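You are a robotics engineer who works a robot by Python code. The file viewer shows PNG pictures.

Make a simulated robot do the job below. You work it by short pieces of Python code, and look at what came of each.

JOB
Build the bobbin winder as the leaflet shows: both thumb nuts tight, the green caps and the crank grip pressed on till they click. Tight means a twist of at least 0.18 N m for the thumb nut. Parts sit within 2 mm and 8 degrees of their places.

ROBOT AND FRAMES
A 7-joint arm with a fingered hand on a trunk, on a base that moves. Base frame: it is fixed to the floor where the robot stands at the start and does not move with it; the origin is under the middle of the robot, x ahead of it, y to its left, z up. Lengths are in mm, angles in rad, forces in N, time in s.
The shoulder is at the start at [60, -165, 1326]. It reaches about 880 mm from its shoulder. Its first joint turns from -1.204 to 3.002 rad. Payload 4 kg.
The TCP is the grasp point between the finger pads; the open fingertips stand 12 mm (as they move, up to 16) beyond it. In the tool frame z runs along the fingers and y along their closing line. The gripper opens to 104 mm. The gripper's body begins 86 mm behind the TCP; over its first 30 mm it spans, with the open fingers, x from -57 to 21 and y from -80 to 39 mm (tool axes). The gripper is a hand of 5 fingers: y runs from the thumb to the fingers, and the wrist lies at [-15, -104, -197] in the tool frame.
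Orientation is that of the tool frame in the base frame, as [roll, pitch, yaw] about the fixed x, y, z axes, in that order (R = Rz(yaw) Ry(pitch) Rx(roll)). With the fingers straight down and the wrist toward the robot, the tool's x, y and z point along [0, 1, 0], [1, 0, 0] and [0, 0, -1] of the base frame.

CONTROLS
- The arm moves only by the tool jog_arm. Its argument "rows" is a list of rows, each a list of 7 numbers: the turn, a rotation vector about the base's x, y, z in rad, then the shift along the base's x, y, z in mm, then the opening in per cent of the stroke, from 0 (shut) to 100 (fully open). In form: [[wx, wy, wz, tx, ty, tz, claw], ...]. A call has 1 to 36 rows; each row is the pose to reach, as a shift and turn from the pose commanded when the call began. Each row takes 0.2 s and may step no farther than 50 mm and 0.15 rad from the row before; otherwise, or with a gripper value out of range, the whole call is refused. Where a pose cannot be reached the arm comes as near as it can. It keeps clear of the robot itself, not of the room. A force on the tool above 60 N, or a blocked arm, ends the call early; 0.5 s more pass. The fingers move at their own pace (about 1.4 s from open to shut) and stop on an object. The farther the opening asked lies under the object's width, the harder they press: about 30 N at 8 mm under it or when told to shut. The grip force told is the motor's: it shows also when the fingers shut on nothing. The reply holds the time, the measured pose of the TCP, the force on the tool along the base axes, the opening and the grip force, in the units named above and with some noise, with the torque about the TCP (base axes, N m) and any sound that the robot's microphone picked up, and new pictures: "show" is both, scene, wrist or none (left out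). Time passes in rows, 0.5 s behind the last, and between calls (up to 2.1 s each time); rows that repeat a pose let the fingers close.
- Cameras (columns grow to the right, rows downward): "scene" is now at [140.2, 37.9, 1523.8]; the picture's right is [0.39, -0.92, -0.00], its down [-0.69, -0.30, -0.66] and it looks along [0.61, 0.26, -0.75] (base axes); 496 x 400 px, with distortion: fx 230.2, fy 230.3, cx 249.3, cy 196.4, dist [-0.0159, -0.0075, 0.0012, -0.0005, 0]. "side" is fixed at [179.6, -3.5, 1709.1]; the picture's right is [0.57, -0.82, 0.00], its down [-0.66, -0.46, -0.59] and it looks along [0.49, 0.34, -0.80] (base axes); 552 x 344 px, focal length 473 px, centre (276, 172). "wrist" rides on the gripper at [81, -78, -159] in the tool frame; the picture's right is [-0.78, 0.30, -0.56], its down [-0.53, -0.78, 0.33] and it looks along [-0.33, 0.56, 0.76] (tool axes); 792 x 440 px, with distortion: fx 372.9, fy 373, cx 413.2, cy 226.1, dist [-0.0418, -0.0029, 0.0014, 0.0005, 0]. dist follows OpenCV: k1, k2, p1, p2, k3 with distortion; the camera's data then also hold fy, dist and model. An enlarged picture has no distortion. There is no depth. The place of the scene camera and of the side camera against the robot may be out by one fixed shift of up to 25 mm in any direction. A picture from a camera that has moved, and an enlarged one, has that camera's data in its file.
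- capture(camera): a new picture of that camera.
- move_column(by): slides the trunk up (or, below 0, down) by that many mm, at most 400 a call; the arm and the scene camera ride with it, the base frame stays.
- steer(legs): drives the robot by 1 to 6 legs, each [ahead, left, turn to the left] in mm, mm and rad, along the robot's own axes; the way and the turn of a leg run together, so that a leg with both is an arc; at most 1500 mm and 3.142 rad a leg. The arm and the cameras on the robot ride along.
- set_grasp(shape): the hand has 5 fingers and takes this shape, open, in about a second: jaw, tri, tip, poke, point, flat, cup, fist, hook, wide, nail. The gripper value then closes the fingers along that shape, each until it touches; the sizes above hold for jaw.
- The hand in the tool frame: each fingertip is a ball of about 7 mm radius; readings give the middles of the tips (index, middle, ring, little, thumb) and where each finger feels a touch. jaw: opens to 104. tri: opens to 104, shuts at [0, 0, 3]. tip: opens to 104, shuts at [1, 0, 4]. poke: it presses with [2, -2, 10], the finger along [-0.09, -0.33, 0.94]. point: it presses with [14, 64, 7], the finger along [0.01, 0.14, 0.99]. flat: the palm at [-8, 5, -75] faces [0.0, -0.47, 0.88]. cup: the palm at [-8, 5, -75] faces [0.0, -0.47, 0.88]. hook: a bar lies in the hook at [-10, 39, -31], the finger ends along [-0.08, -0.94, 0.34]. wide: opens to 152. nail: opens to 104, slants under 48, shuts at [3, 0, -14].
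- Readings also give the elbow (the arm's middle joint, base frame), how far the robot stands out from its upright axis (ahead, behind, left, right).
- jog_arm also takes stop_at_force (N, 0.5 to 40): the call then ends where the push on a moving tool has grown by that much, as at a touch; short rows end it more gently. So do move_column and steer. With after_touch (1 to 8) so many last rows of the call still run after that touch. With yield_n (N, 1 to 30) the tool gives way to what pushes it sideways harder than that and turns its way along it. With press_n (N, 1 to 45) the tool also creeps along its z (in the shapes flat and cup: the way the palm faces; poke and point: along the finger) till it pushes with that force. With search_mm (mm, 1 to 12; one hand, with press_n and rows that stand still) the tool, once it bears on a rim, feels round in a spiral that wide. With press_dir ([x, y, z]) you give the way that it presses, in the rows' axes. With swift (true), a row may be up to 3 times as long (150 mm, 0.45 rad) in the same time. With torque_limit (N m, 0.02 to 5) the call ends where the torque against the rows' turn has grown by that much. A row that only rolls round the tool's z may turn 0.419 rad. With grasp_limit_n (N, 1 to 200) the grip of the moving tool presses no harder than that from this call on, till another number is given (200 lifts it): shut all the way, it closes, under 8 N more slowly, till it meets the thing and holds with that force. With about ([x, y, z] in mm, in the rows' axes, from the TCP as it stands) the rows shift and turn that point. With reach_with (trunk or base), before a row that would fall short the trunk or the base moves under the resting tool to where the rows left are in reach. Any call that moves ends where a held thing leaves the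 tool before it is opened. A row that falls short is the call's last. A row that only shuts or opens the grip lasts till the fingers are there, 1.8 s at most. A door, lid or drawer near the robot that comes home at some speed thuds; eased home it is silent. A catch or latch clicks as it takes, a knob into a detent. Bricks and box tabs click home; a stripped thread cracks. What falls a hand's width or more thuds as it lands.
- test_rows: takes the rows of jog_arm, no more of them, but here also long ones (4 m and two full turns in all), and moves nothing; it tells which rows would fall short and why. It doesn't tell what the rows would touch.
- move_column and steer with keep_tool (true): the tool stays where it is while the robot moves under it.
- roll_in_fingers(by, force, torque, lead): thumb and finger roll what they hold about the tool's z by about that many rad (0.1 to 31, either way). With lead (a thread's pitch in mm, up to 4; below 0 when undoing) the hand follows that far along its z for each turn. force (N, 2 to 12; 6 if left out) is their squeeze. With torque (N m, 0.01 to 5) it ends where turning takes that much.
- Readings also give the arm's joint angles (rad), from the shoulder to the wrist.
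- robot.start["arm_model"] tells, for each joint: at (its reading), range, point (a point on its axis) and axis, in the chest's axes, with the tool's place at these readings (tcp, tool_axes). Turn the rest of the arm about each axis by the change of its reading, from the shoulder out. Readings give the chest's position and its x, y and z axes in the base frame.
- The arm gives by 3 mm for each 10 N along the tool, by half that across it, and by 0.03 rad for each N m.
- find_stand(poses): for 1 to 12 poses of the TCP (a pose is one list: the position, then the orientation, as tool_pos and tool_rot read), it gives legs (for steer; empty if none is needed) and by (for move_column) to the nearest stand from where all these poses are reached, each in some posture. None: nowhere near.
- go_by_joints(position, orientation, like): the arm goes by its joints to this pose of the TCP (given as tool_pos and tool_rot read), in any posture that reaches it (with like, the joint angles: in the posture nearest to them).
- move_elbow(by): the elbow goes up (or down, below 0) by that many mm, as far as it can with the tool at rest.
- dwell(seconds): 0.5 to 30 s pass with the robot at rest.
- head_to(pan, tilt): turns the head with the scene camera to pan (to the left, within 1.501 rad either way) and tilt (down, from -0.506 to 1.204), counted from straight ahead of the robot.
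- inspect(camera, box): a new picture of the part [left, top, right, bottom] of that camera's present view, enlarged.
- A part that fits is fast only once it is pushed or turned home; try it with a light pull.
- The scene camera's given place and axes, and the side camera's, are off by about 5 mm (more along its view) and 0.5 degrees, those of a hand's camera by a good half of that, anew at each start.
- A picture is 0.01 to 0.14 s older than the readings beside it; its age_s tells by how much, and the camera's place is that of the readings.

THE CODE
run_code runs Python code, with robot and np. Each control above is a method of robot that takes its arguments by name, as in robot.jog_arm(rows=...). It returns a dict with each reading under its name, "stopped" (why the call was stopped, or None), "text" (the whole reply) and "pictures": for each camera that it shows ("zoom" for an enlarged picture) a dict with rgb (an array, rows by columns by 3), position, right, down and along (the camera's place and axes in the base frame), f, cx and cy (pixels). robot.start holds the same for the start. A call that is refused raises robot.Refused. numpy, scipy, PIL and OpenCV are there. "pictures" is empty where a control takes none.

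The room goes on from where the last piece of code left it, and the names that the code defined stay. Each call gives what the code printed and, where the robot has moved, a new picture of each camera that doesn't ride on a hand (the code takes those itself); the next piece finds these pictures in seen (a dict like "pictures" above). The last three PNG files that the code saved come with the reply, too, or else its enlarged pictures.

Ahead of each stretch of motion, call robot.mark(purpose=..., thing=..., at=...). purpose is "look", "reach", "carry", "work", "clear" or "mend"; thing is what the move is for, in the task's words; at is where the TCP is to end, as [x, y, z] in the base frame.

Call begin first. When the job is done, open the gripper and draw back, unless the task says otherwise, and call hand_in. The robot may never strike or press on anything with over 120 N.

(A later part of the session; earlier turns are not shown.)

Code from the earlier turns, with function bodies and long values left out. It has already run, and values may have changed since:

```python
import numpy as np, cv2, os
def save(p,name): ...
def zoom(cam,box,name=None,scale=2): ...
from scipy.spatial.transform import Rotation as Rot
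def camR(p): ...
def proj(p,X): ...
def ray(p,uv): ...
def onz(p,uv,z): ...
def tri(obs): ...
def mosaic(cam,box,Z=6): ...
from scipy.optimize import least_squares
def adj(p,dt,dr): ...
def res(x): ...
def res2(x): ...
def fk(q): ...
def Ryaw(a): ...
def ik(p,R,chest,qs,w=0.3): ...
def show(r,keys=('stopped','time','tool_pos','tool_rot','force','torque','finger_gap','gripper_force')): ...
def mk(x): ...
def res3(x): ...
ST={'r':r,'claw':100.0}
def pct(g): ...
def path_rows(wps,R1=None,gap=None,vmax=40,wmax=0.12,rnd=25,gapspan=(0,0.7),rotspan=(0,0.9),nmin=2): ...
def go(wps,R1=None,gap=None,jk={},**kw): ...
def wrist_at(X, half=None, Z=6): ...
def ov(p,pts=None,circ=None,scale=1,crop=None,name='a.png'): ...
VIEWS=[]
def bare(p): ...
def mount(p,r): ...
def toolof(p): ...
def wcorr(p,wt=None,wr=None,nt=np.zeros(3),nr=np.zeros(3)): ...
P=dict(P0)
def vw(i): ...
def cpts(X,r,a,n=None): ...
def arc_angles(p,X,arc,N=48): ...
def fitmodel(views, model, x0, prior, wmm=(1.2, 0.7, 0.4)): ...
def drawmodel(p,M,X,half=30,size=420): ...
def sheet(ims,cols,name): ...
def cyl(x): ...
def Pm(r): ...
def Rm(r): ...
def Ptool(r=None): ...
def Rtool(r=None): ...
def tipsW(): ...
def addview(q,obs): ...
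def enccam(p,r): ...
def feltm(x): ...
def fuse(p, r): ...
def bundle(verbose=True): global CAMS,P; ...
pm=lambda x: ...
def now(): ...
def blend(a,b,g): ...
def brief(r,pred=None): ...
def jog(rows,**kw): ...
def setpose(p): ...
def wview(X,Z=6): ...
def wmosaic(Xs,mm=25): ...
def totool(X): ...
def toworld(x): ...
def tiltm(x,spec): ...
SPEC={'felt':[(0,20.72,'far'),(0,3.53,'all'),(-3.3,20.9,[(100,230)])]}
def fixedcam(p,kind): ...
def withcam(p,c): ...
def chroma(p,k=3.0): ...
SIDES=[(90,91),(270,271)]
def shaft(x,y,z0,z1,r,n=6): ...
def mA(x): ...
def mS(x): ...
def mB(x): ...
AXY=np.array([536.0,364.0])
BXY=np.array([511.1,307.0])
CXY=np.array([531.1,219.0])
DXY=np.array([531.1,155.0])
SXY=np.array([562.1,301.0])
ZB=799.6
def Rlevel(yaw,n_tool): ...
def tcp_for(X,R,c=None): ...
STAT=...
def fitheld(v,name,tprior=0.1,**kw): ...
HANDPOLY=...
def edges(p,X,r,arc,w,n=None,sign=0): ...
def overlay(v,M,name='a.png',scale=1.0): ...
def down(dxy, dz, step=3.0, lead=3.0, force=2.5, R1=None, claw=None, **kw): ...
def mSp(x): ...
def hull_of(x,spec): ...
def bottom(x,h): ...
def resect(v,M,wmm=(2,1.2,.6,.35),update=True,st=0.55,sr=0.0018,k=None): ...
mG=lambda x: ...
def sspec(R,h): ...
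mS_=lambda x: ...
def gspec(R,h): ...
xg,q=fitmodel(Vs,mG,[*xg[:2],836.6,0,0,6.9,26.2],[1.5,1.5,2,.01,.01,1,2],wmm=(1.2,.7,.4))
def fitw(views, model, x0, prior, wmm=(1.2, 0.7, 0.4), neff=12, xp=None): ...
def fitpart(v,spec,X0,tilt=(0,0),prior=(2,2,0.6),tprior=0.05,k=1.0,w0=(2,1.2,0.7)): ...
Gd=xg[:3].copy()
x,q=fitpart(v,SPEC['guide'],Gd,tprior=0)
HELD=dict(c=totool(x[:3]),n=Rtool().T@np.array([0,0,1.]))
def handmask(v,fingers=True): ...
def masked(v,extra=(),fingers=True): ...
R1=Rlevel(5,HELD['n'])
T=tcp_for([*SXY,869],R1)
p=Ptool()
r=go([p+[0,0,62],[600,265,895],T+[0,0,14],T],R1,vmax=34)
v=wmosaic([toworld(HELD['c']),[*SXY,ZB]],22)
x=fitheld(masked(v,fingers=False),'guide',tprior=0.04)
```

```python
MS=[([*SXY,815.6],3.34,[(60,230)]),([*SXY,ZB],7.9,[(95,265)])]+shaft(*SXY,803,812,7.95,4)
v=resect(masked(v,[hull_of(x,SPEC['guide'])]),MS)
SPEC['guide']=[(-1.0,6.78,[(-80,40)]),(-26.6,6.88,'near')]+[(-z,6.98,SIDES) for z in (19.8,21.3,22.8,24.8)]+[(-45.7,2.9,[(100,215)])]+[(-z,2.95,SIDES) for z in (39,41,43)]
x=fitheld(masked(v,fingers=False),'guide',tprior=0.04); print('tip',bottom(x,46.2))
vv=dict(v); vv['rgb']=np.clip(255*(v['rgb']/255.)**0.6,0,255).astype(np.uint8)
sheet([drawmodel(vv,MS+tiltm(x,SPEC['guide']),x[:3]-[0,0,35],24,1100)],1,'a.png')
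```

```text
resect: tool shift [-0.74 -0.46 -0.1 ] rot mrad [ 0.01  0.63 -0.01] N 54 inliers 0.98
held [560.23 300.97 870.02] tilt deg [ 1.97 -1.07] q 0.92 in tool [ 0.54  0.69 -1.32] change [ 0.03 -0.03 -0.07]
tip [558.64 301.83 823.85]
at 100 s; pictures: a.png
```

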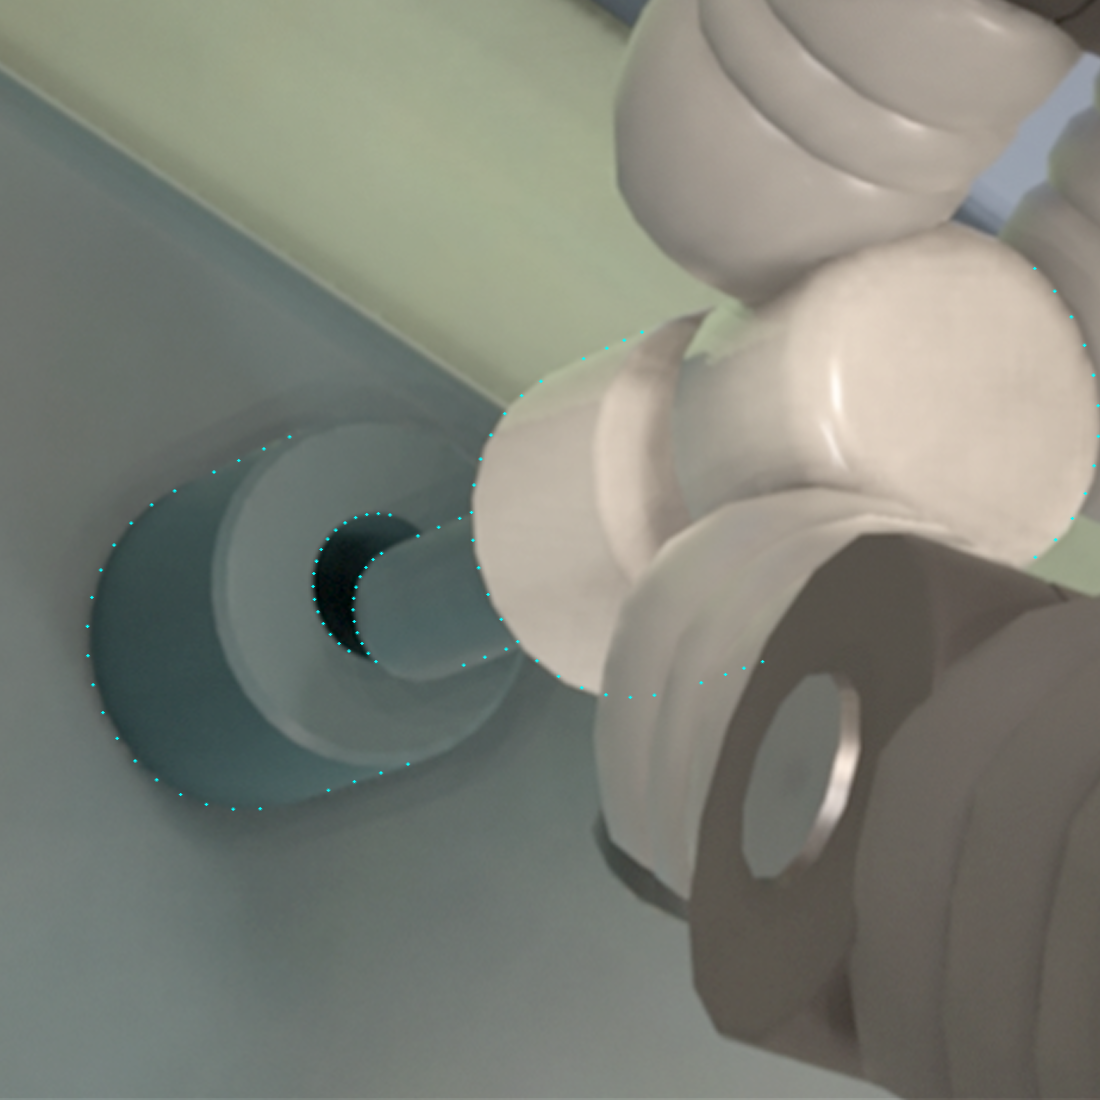

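```python
def yaw_now(): R=Rtool(); return float(np.degrees(np.arctan2(R[1,1],R[0,1])))
def level_to(X,n=3,frac=1.0,yaw=None,**kw):
    nw=Rtool()@HELD['n']; ax=np.cross(nw,[0,0,1.]); s=np.linalg.norm(ax)
    R1=Rot.from_rotvec(frac*ax/max(s,1e-9)*np.arctan2(s,nw[2])).as_matrix()@Rtool()
    if yaw is not None: R1=Rot.from_rotvec([0,0,np.radians(yaw-yaw_now())]).as_matrix()@R1
    d=tcp_for(X,R1)-Ptool(); rv=Rot.from_matrix(R1@Rtool().T).as_rotvec(); rows=[]
    for i in range(1,n+1):
        u=min(1,i/max(1,n-1)); rows.append([*(rv*u),d[0]*u,d[1]*u,d[2]*i/n,ST['claw']])
    return jog(rows,**kw)
r=level_to([*SXY,815.6+46.2+2.2],n=3)
def look_guide():
    v=wmosaic([toworld(HELD['c']),[*SXY,ZB]],22)
    x=fitheld(masked(v,fingers=False),'guide',tprior=0.02)
    v=resect(masked(v,[hull_of(x,SPEC['guide'])]),MS)
    x=fitheld(masked(v,fingers=False),'guide',tprior=0.02); print('tip',bottom(x,46.2))
    vv=dict(v); vv['rgb']=np.clip(255*(v['rgb']/255.)**0.6,0,255).astype(np.uint8)
    sheet([drawmodel(vv,MS+tiltm(x,SPEC['guide']),x[:3]-[0,0,35],24,1000)],1,'a.png'); return v,x
v,x=look_guide()
```

```text
t=101.8 P=[562.26 299.98 862.75] dev=[ 1.61 -0.9   0.15] yaw=4.90 tilt=[-0.2   0.95] F=[0.1, 0.4, -0.7] T=[0.01, 0.02, 0.0] gap=3.5 gf=6.1 tips=[10.2, 9.3, 4.0],[0.5, -11.9, 3.4] q=[ 0.11  0.69 -0.92  2.16 -0.04 -1.27  1.03] cz=1326.3
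   >> touch: [[5.8, 5.7, 4.3], [-4.8, 5.0, 4.5], -, -, [0.8, -6.0, 3.5]]
held [562.47 301.05 864.01] tilt deg [-1.86  0.02] q 1.0 in tool [ 1.07  0.3  -1.25] change [ 0.53 -0.39  0.07]
resect: tool shift [-0.35 -0.38 -0.01] rot mrad [0.05 0.32 0.  ] N 50 inliers 0.98
held [562.06 300.67 864.06] tilt deg [-1.9 -0. ] q 0.98 in tool [ 1.08  0.25 -1.31] change [ 0.01 -0.06 -0.06]
tip [563.59 300.68 817.89]
at 102 s; pictures: scene, side, a.png
```

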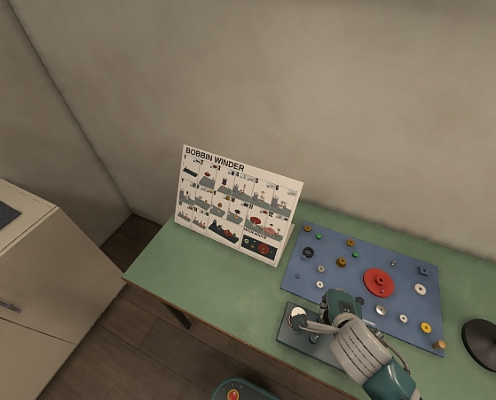

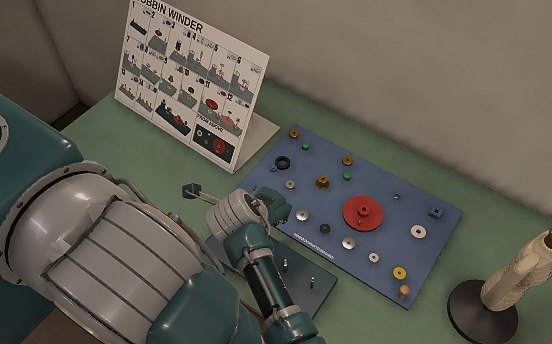

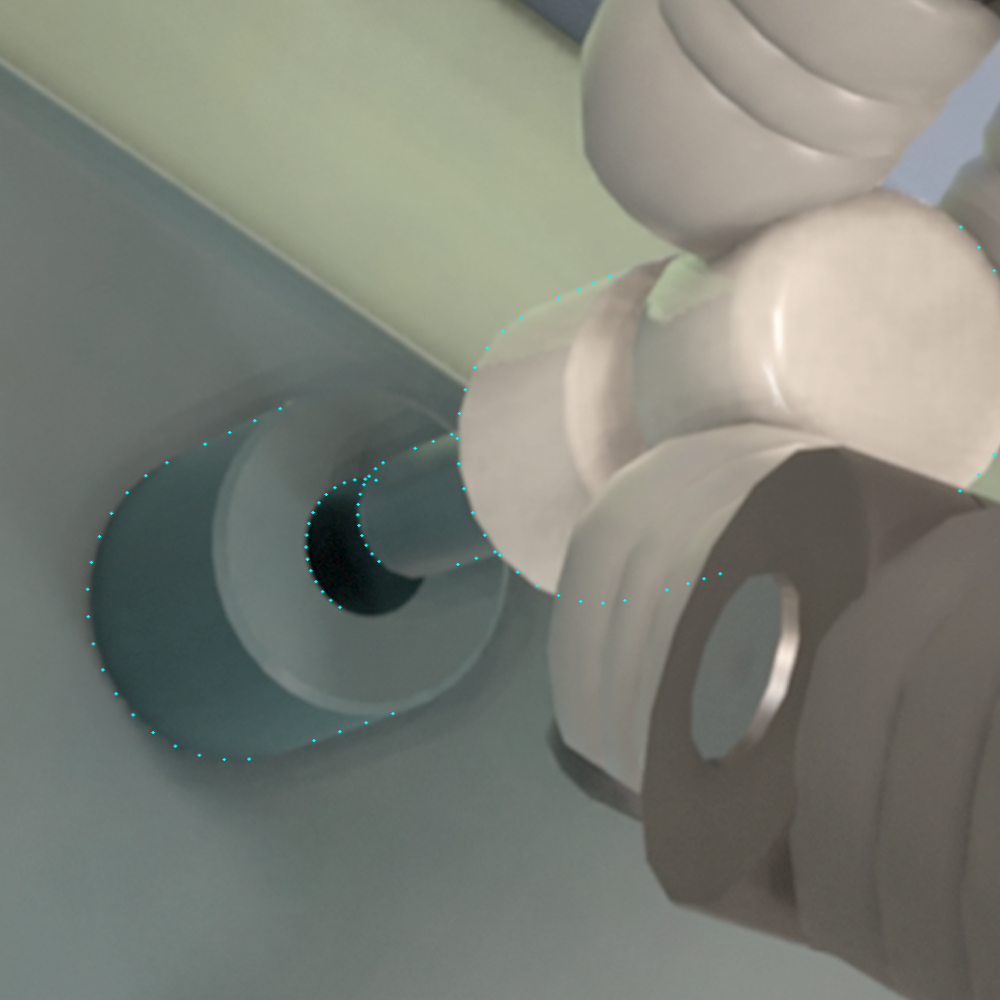

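```python
nw=Rtool()@HELD['n']; frac=0.7
off=(1-frac)*46.2*nw[:2]
r=level_to([*(SXY+off),815.6+46.2+1.2],n=2,frac=frac)
v,x=look_guide()
```

```text
t=102.5 P=[561.4  300.55 861.88] dev=[-0.11  1.26  0.42] yaw=4.79 tilt=[-1.56  0.93] F=[-1.4, 1.1, 0.3] T=[-0.01, 0.02, -0.01] gap=3.4 gf=5.8 tips=[10.2, 9.3, 4.0],[0.5, -11.9, 3.4] q=[ 0.12  0.68 -0.92  2.15 -0.01 -1.29  1.03] cz=1326.3
   >> touch: [[5.7, 4.6, 3.6], [-4.8, 4.2, 3.2], -, -, [0.5, -5.8, 2.5]]
held [561.61 301.67 863.21] tilt deg [-0.5   0.07] q 0.98 in tool [ 1.13  0.27 -1.31] change [ 0.04  0.03 -0.  ]
resect: tool shift [ 0.42 -0.07  0.1 ] rot mrad [ 0.11 -0.12 -0.  ] N 42 inliers 1.0
held [562.03 301.61 863.31] tilt deg [-0.51  0.08] q 1.0 in tool [ 1.13  0.27 -1.32] change [ 0.01  0.   -0.  ]
tip [562.44 301.55 817.12]
at 102 s; pictures: scene, side, a.png
```

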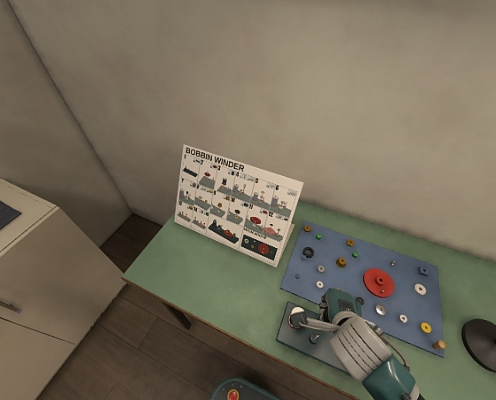

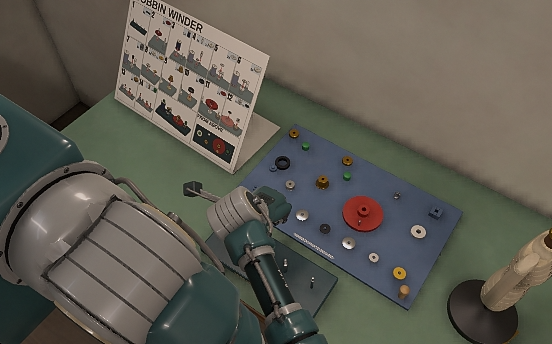

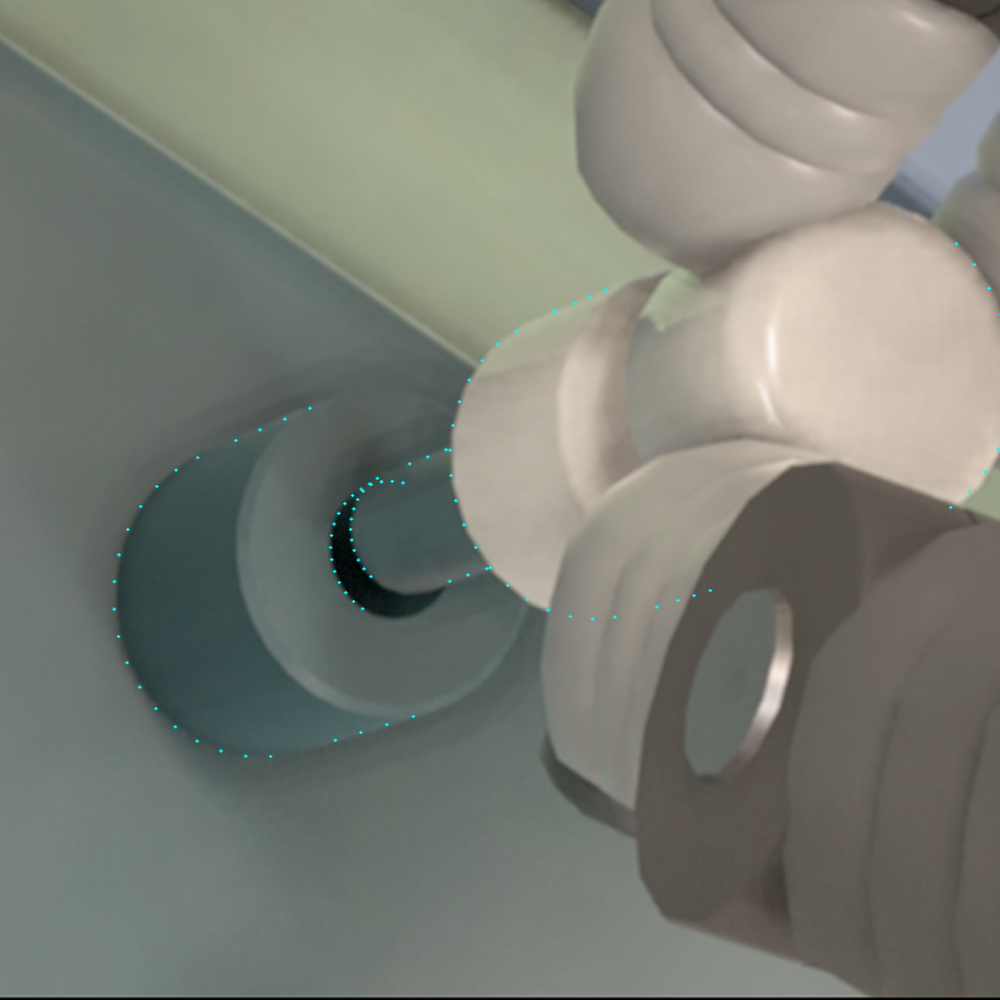

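```python
cl=ST['claw']
rows=[[0,0,0,-0.35,-0.55,z,cl] for z in (-0.3,-1.5,-3,-5,-8,-11,-14,-17,-19.5,-21,-22)]
r=jog(rows,stop_at_force=3.5)
v,x=look_guide()
```

```text
t=105.1 P=[562.63 299.52 843.04] dev=[ 1.16 -0.41  3.06] yaw=4.54 tilt=[-1.6   0.98] F=[-0.1, 0.4, 1.7] T=[0.02, -0.03, 0.0] gap=4.1 gf=6.6 tips=[9.3, 9.2, 4.7],[0.5, -11.9, 3.4] q=[ 0.1   0.67 -0.92  2.1  -0.04 -1.24  1.03] cz=1326.2
   >> touch: [[6.2, 5.3, 4.1], [-4.8, 4.8, 4.4], -, -, [1.0, -6.4, 3.2]]
   >> stopped in row 11: the force on the tool changed by as much as was asked; the commanded pose now lies on the row's line, as far along as the tool got
held [563.   300.62 844.61] tilt deg [0.64 0.52] q 0.94 in tool [ 1.1   0.41 -1.56] change [-0.04  0.14 -0.24]
resect: tool shift [-0.12 -0.03 -0.18] rot mrad [ 0.05 -0.01  0.  ] N 29 inliers 0.93
held [562.9  300.77 844.53] tilt deg [0.81 0.87] q 0.97 in tool [ 1.28  0.45 -1.65] change [ 0.18  0.03 -0.09]
tip [562.24 300.07 798.34]
at 105 s; pictures: scene, side, a.png
```

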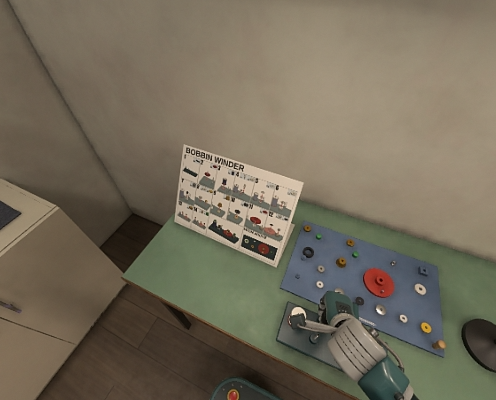

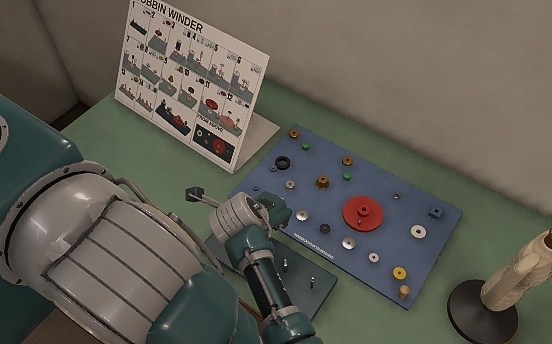

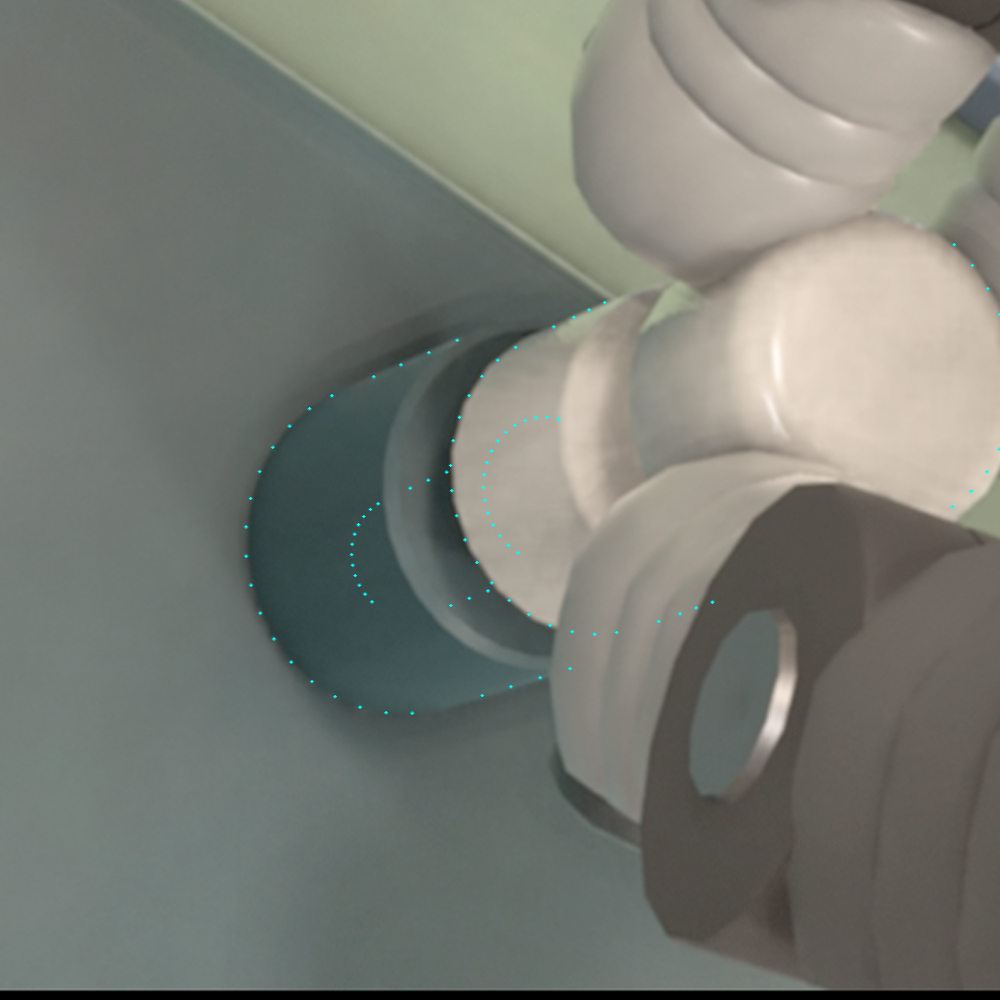

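```python
robot.mark(purpose='clear',thing='white thread guide',at=[562,301,870])
r=jog([[0,0,0,0,0,0,pct(22)]])
robot.mark(purpose='reach',thing='small white washer',at=[665,322,790])
p=Ptool(); X=P['w1']
rows=path_rows([p+[0,0,40],[640,318,878],[X[0],X[1],835]],Ryaw(-40),vmax=30,wmax=0.14,rnd=20,rotspan=(0.15,0.95)); print(len(rows),robot.test_rows(rows=rows)['text'][:80])
r=jog(rows)
r=robot.set_grasp(shape='nail'); ST['claw']=100.; brief(r,ST['pose'])
w=robot.capture(camera='wrist'); save(w['pictures']['wrist'],'c.png')
s2=fixedcam(zoom('side',[215,205,307,262]),'side')
MG=tiltm([*SXY,845.8,0,0],gspec(6.98,26.8))
overlay(s2,MG+STAT['sock'],'b.png',2);
```

```text
t=106.8 P=[562.44 299.43 842.75] dev=[-0.13 -0.12 -0.23] yaw=4.54 tilt=[-1.6   0.98] F=[-0.6, 0.2, -0.2] T=[-0.01, 0.01, -0.02] gap=19.0 gf=0.0 tips=[9.7, 17.8, 4.4],[0.0, -19.1, 4.2] q=[ 0.1   0.67 -0.92  2.1  -0.04 -1.24  1.03] cz=1326.3
   >> mean force: [0.15, -0.02, 0.47]
10 every row is in reach
fingertips at the last pose, as now bent (base frame): [[6
t=109.2 P=[664.78 322.44 834.88] dev=[-0.57 -0.28 -0.25] yaw=-39.87 tilt=[-0.17 -0.09] F=[0.7, -0.5, 0.0] T=[-0.02, 0.02, 0.0] gap=19.1 gf=0.1 tips=[9.7, 17.8, 4.4],[0.0, -19.1, 4.2] q=[ 0.27  0.2  -0.8   1.68 -0.31 -1.66  1.43] cz=1326.4
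t=110.1 P=[664.61 322.56 834.96] dev=[-0.35  0.23  0.17] yaw=-39.78 tilt=[-0.22 -0.12] F=[0.3, 0.0, -0.4] T=[0.02, -0.02, -0.05] gap=97.9 gf=0.0 tips=[1.2, 57.9, 2.9],[0.3, -58.3, 2.1] q=[ 0.27  0.2  -0.8   1.68 -0.31 -1.66  1.43] cz=1326.4
at 110 s; pictures: scene, side, c.png, b.png
```

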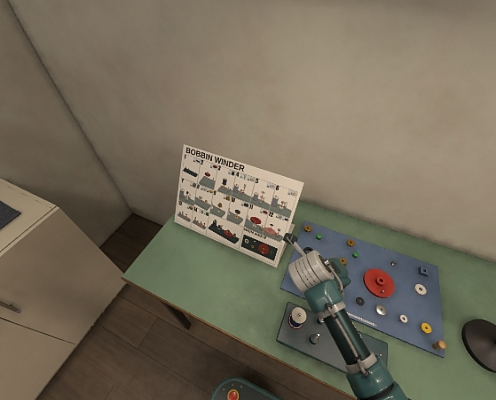

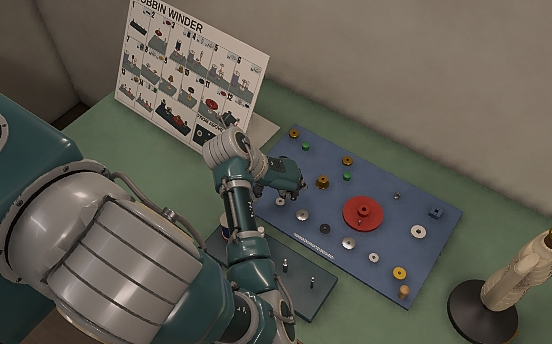

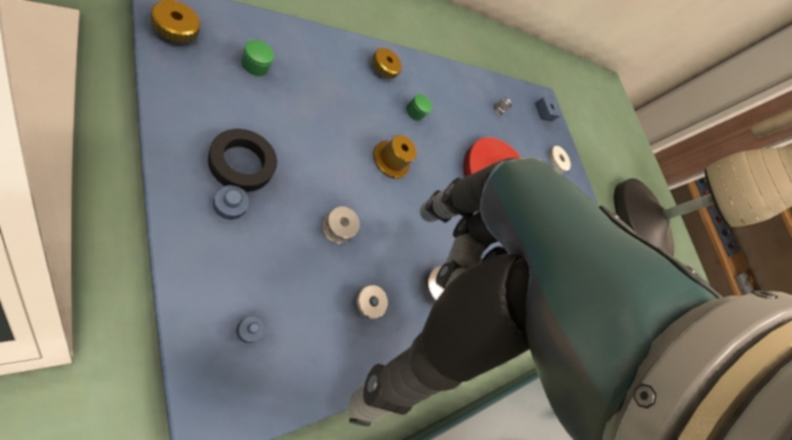

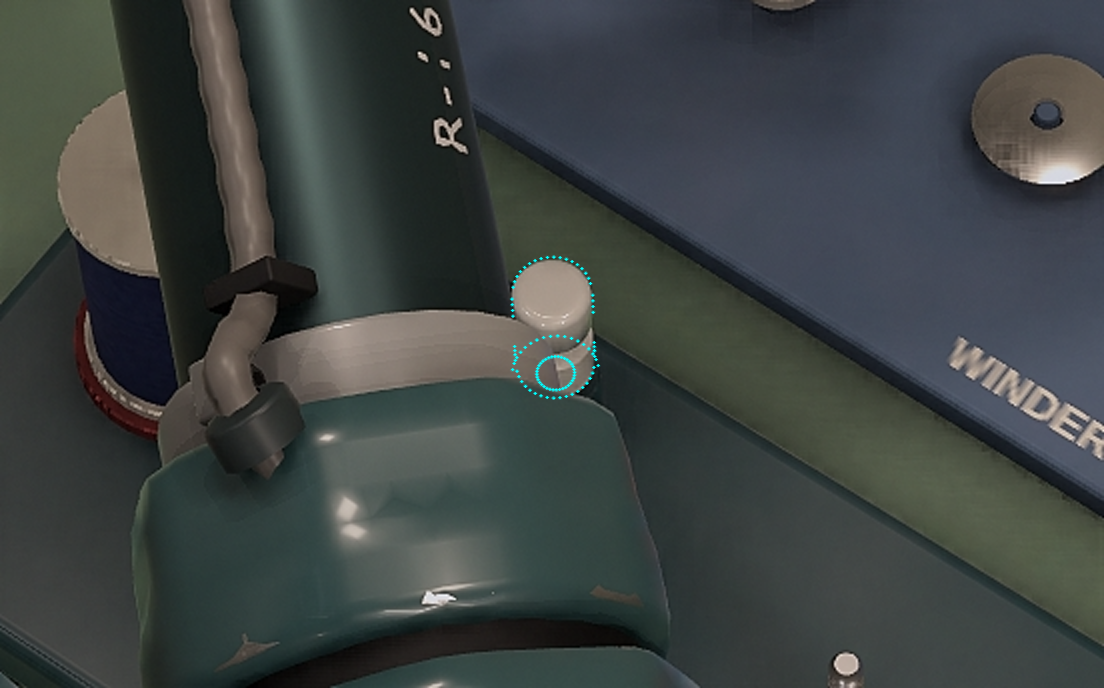

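```python
now()
W11=masked(wmosaic([P[n] for n in('w1','bobbin','hub','tyre','ped','nut1','nut2','cap1','cap2','spring','big','felt')],22)); print(W11['rgb'].shape)
obs={}
for n,rh in (('w1',3.3),('nut2',3.35),('nut1',3.35),('hub',3.35),('bobbin',3.3),('big',5.3),('tyre',11.3)):
    x,q=fitmodel([W11],lambda x:[([x[0],x[1],P[n][2]],x[2],'all')],[*P[n][:2],rh],[2,2,.3],wmm=(2,1,.5,.3)); print(n,x,round(q,2),P[n])
    if q>0.75: obs[n]=(*proj(W11,[x[0],x[1],P[n][2]])[0],0.8)
addview(W11,obs); bundle(verbose=['A','B','w1','spool','nut1','nut2','hub','bobbin','tyre','cap1','cap2','d1','d2']); i11=len(VIEWS)-1
ST['pose']=CAMS[i11]['tool']; W11=withcam(W11,CAMS[i11])
sheet([drawmodel(W11,[(P[n],3.3,'all')],P[n]-[0,0,5],22,450) for n in('w1','bobbin','hub','tyre','nut1','nut2','cap1','cap2')],4,'a.png')
```

```text
(2302, 2723, 3)
w1 [665.61 322.95   3.34] 1.0 [665.07 322.58 801.54]
nut2 [853.58 255.11   3.33] 1.0 [853.5  254.64 804.25]
nut1 [852.65 407.95   3.36] 1.0 [852.14 408.2  804.21]
hub [767.04 272.47   3.31] 1.0 [766.71 271.86 810.92]
bobbin [717.13 330.04   3.37] 0.98 [716.73 329.63 802.68]
big [773.98  32.4    5.26] 1.0 [774.31  31.55 797.45]
tyre [762.35 381.44  11.36] 1.0 [761.67 381.5  800.41]
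cost 52.5 n 230 wt [ 0.55 -4.95 -7.38] (cam axes [ 2.23  1.1  -8.55] ) +- [0.45 0.44 0.6 ] wr [-2.08  3.41 -2.02] +- [1.37 1.35 1.31]
  A [536.24 363.88 870.43] +- [0.42 0.41 0.69]
  B [511.56 307.14 858.96] +- [0.48 0.41 0.68]
  w1 [665.23 322.49 801.42] +- [0.38 0.38 0.56]
  d1 [664.49 262.47 801.8 ] +- [0.41 0.4  0.59]
  d2 [662.37 142.49 801.82] +- [0.5  0.44 0.61]
  spool [858.   163.08 846.62] +- [0.54 0.49 0.72]
  hub [767.09 271.84 810.59] +- [0.42 0.41 0.59]
  nut1 [852.5  408.   803.97] +- [0.54 0.46 0.65]
  nut2 [853.94 254.61 803.95] +- [0.48 0.45 0.64]
  cap1 [836.12 362.38 804.1 ] +- [0.85 0.54 0.89]
  cap2 [814.86 233.12 804.11] +- [0.89 0.57 0.9 ]
  bobbin [716.89 329.58 802.44] +- [0.4  0.4  0.61]
  tyre [762.02 381.27 800.25] +- [0.56 0.44 0.87]
  view 8 wrist noise [-0.05  0.57  0.08] [ 0.25 -0.07  0.27] {}
  view 9 wrist noise [ 0.33 -0.34 -0.15] [-0.08 -0.37 -0.43] {}
  view 10 wrist noise [-0.39 -0.07  0.34] [-0.35  0.08  1.64] {}
at 110 s; pictures: a.png
```

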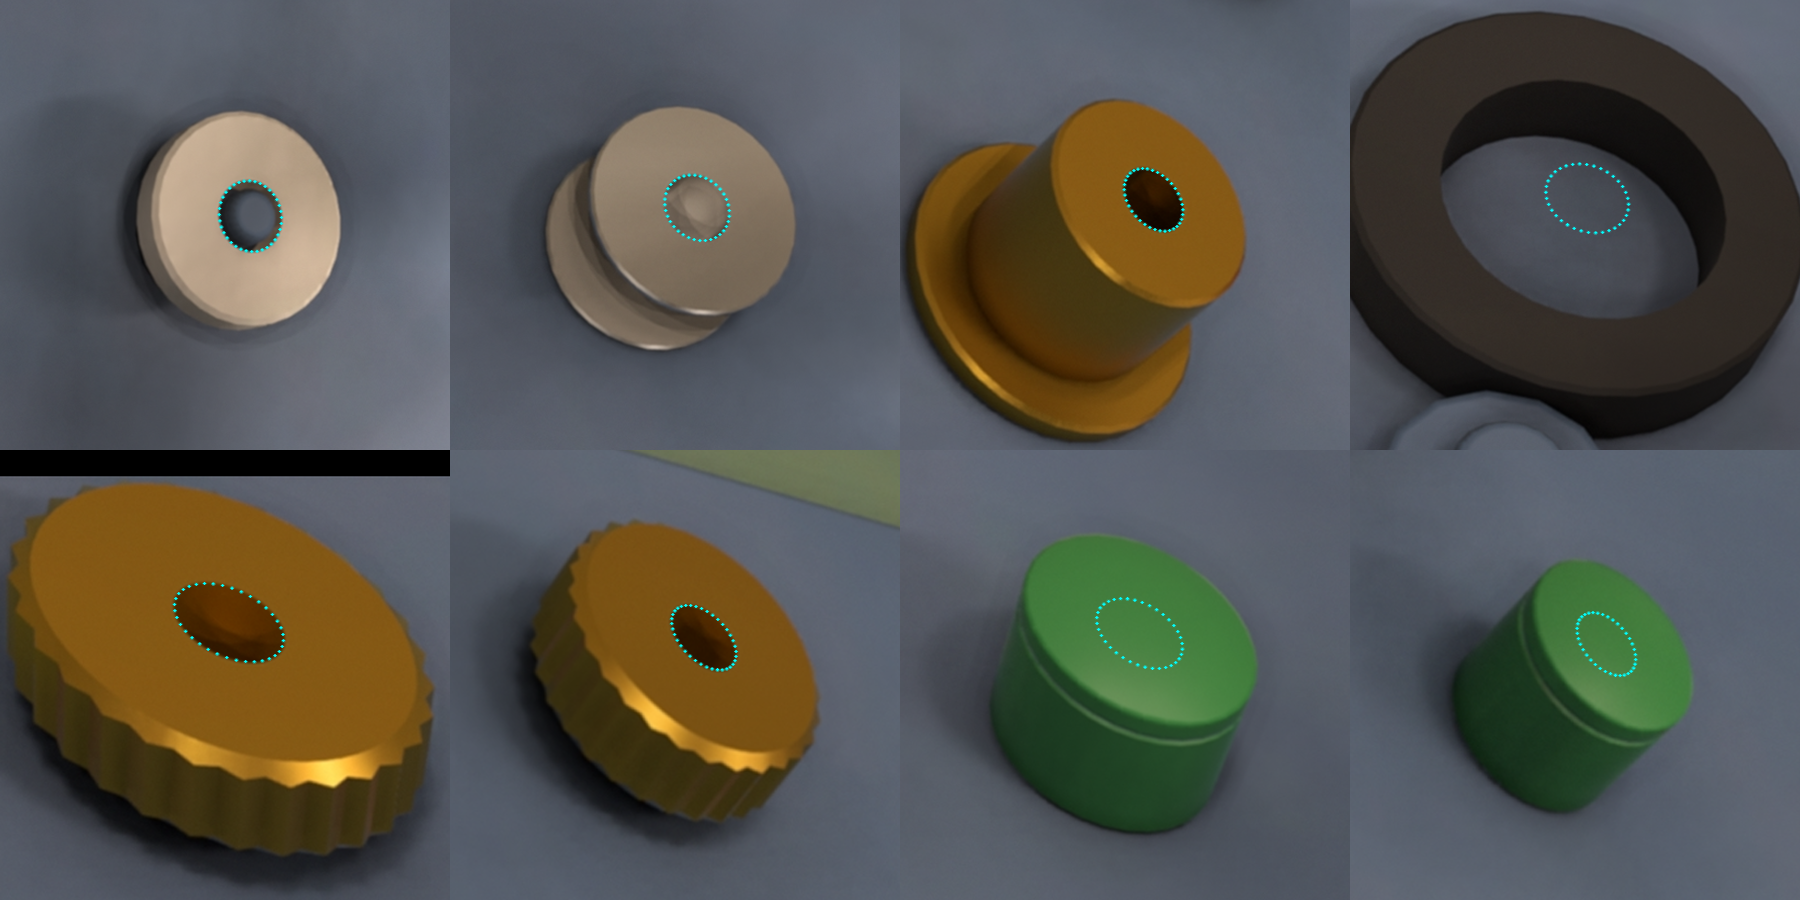

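```python
AXY=AXY+[0.25,-0.05]; BXY=BXY+[0.33,-0.04]; CXY=CXY+[0.35,-0.05]; DXY=DXY+[0.37,-0.05]; SXY=SXY+[0.25,-0.05]; ZB=799.4
def calib_spec(v,X,spec,k=1.0,w=(0.8,0.5,0.3)):
    out=[]; vc=chroma(v,k)
    for dz,rr,arc in spec:
        x,q=fitmodel([vc],lambda x:[(np.array(X)+[0,0,dz],x[0],arc)],[rr],[0.5],wmm=w); out.append((dz,round(float(x[0]),2),arc)); print('   ',dz,rr,'->',round(x[0],2),round(q,2))
    return out
SPEC['w']=calib_spec(W11,P['w1'],[(0,3.33,'all'),(-0.4,9.8,[(-85,85)]),(-3.6,9.8,[(105,255)])])
X=P['w1']; R1=Ryaw(-40); T=X-R1@np.array([1.8,-0.8,-11.7])
r=go([[T[0],T[1],822],T+[0,0,0.6]],R1,gap=29,vmax=7.5,gapspan=(0,0.35),rnd=3)
v=masked(wmosaic([X],22))
x,q=fitpart(v,SPEC['w'],X,tprior=0); print(x,q,totool(x[:3]),r['fingertips'])
overlay(v,tiltm(x,SPEC['w']),scale=1.3);
```

```text
0 3.33 -> 3.29 1.0
    -0.4 9.8 -> 9.96 1.0
    -3.6 9.8 -> 9.97 1.0
t=112.3 P=[664.33 320.86 790.37] dev=[-0.71  0.53  0.08] yaw=-40.08 tilt=[0.01 0.04] F=[-0.1, 0.6, 0.3] T=[0.02, -0.01, 0.0] gap=30.1 gf=0.0 tips=[1.9, 21.0, -14.1],[1.3, -22.7, -15.4] q=[ 0.25  0.2  -0.82  1.55 -0.33 -1.54  1.51] cz=1326.7
[665.61 323.07 801.59   0.     0.  ] 0.9111111111111111 [  2.52  -0.45 -11.22] [[1.9, 21.0, -14.1], [-9.1, -3.1, -46.6], [-25.4, -6.6, -55.9], [-37.3, -7.9, -62.1], [1.3, -22.7, -15.4]]
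at 112 s; pictures: scene, side, a.png
```

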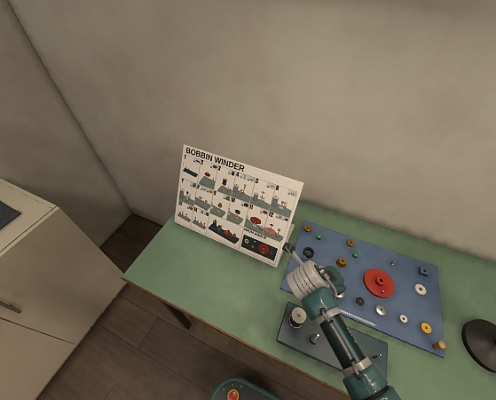

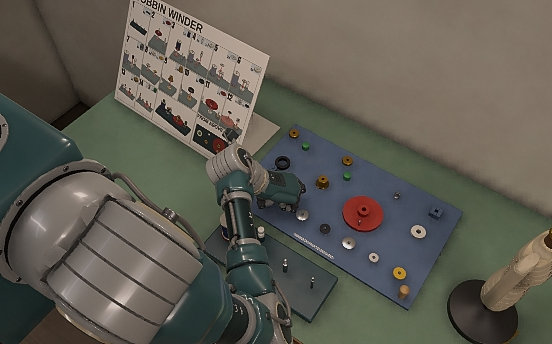

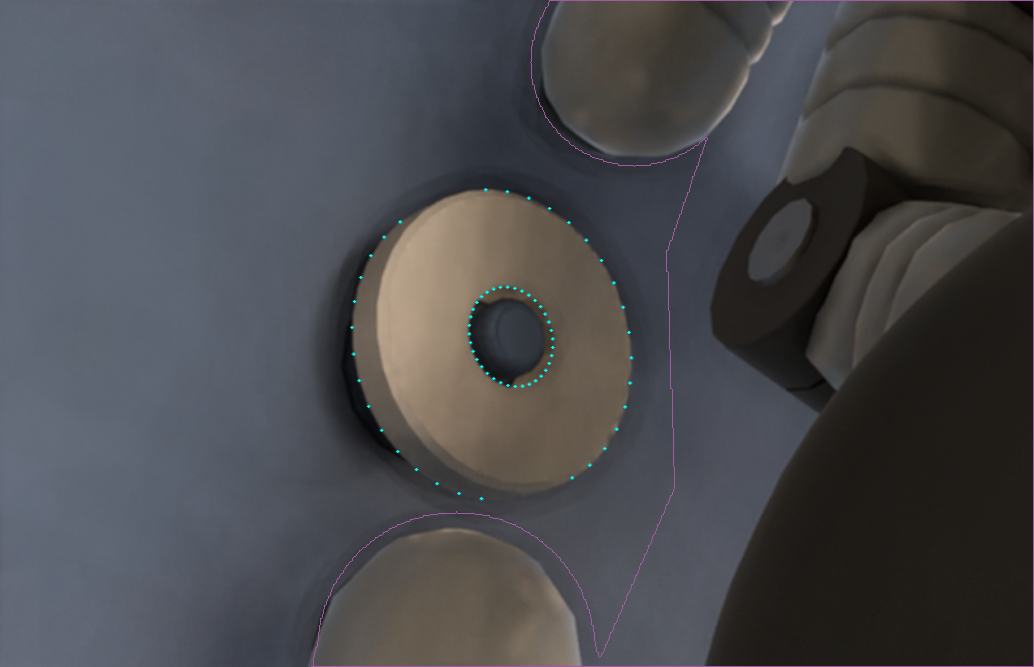

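```python
r=jog([[0,0,0,0,0,-1.0,pct(26)],[0,0,0,0,0,-1.0,0]],grasp_limit_n=4)
HELD=dict(c=totool(x[:3]),n=Rtool().T@np.array([0,0,1.]))
v=masked(wmosaic([X],22)); x=fitheld(v,'w',tprior=0.08)
overlay(v,tiltm(x,SPEC['w']),scale=1.3);
```

```text
t=113.8 P=[664.59 320.62 789.71] dev=[ 0.52 -0.47  0.68] yaw=-40.14 tilt=[0.01 0.04] F=[-1.5, -0.2, 0.7] T=[0.03, 0.02, -0.01] gap=15.7 gf=4.3 tips=[4.1, 13.0, -13.4],[2.9, -16.5, -16.6] q=[ 0.25  0.2  -0.82  1.55 -0.33 -1.53  1.51] cz=1326.7
   >> touch: [[0.8, 8.0, -9.0], -, -, -, [3.7, -11.0, -9.3]]
held [664.37 323.75 801.97] tilt deg [-0.82  0.36] q 0.88 in tool [  2.26  -2.19 -12.26] change [-0.27 -1.39 -0.38]
at 114 s; pictures: scene, side, a.png
```

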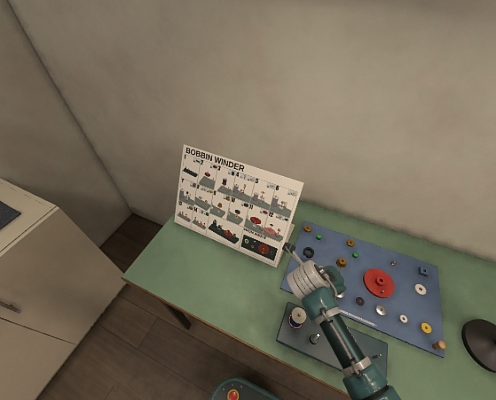

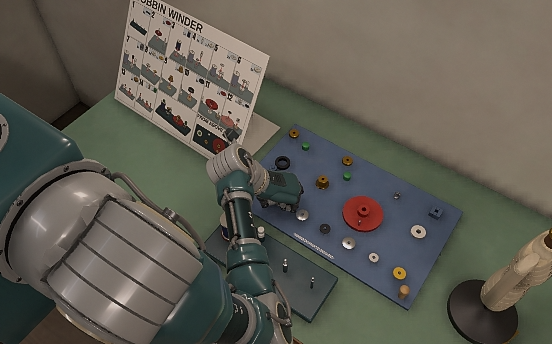

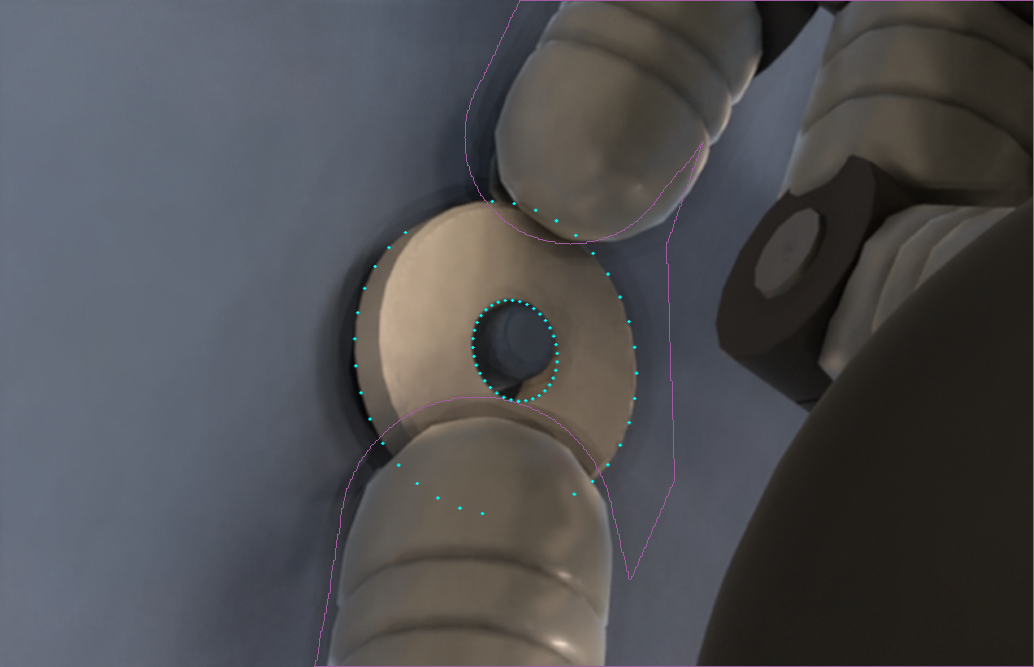

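```python
robot.mark(purpose='carry',thing='small white washer onto the tension stud',at=[511,307,812])
r=jog([[0,0,0,0,0,z,0] for z in (3,9)])
v=masked(wmosaic([toworld(HELD['c'])],22)); x=fitheld(v,'w',tprior=0.1)
overlay(v,tiltm(x,SPEC['w']),scale=1.3);
```

```text
t=114.6 P=[664.47 320.83 798.04] dev=[-0.24  0.42 -1.34] yaw=-40.18 tilt=[0.02 0.05] F=[0.4, 0.1, -0.1] T=[0.0, 0.04, -0.01] gap=12.8 gf=3.2 tips=[3.2, 15.1, -13.1],[3.0, -16.9, -15.1] q=[ 0.25  0.2  -0.82  1.57 -0.33 -1.55  1.5 ] cz=1326.7
   >> touch: [[1.0, 9.1, -7.4], -, -, -, [5.4, -9.9, -7.9]]
held [664.7  324.82 809.87] tilt deg [-1.8  -1.07] q 0.92 in tool [  3.21  -2.4  -11.83] change [ 0.95 -0.22  0.43]
at 115 s; pictures: scene, side, a.png
```

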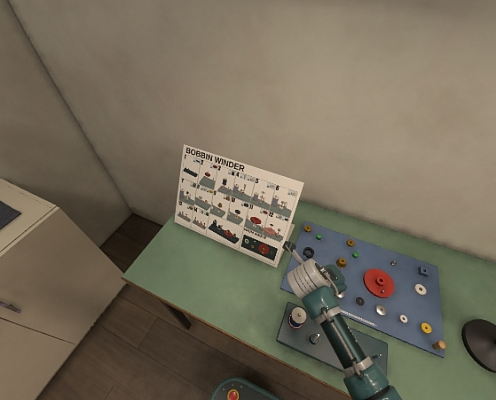

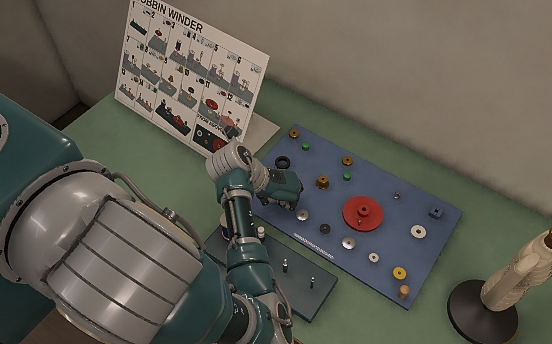

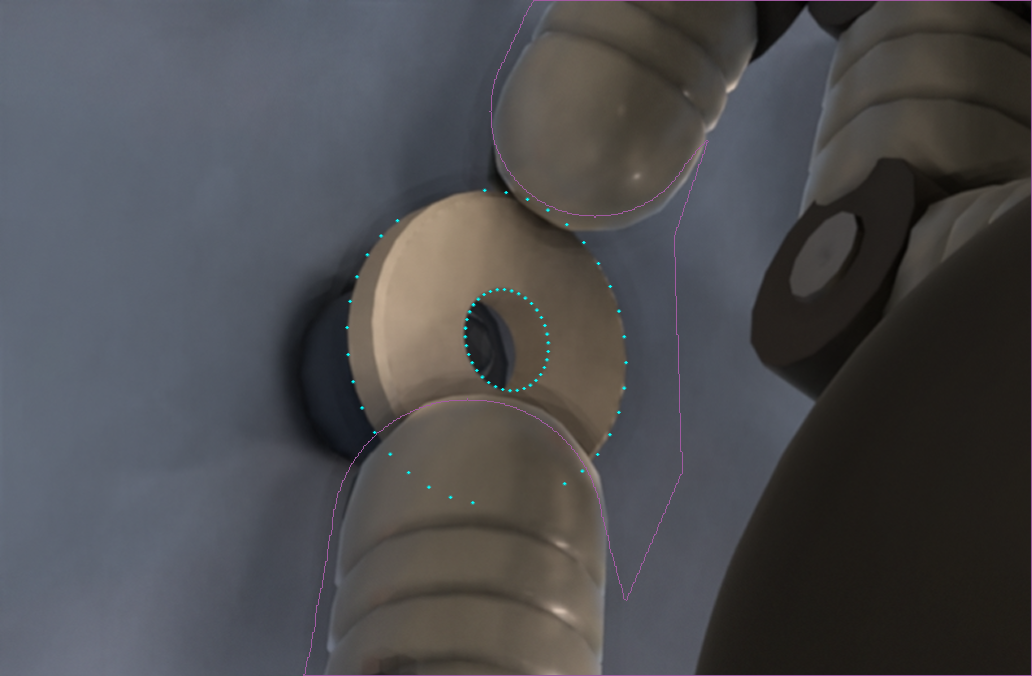

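```python
ZBT=859.2
MB=[([*BXY,ZB],10.9,[(100,260)]),([*BXY,815.1],10.7,[(100,260)])]+shaft(*BXY,803,812,10.95,3)+shaft(*BXY,822,846,2.95,7)
R1=Rlevel(-42,HELD['n']); T=tcp_for([*BXY,ZBT+4+6],R1); p=Ptool()
rows=path_rows([p+[-10,0,45],[590,310,880],T+[0,0,18],T],R1,vmax=26,rnd=25); print(len(rows),robot.test_rows(rows=rows)['text'][:60])
r=jog(rows)
def look_on(name,M,pts,h,mm=22,tprior=0.08,fingers=True,k=1.0,scale=1.2,gamma=0.75,extra=[],**kw):
    v=wmosaic([toworld(HELD['c'])]+pts,mm)
    n=Rtool()@HELD['n']; x=np.r_[toworld(HELD['c']),n[:2]/n[2]]
    if M: v=resect(masked(v,[hull_of(x,SPEC[name])]),M)
    v=masked(v,fingers=fingers); x=fitheld(v,name,tprior=tprior,k=k,**kw); print('bottom',bottom(x,h))
    vv=dict(v); vv['rgb']=np.clip(255*(v['rgb']/255.)**gamma,0,255).astype(np.uint8)
    overlay(vv,M+extra+tiltm(x,SPEC[name]),scale=scale); return v,x
v,x=look_on('w',MB,[[*BXY,ZB]],4,extra=[([*BXY,ZBT],2.2,'all')])
```

```text
12 every row is in reach
fingertips at the last pose, as now be
t=117.5 P=[511.02 303.4  857.73] dev=[0.63 1.26 0.55] yaw=-41.95 tilt=[-1.77 -0.82] F=[0.0, 0.3, -0.4] T=[-0.02, 0.0, -0.06] gap=12.5 gf=3.0 tips=[3.1, 13.2, -13.1],[3.0, -16.9, -15.1] q=[-0.06  0.32 -0.87  2.11 -0.5  -1.85  1.49] cz=1327.0
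   >> touch: [[-0.1, 8.2, -8.1], -, -, -, [3.4, -10.7, -7.7]]
resect: tool shift [-0.39 -0.48  0.07] rot mrad [-0.76 -0.11  0.01] N 64 inliers 0.83
held [511.42 307.53 869.26] tilt deg [-1.23  1.23] q 0.91 in tool [  3.6   -2.63 -11.55] change [ 0.39 -0.23  0.28]
bottom [511.51 307.45 865.27]
at 117 s; pictures: scene, side, a.png
```

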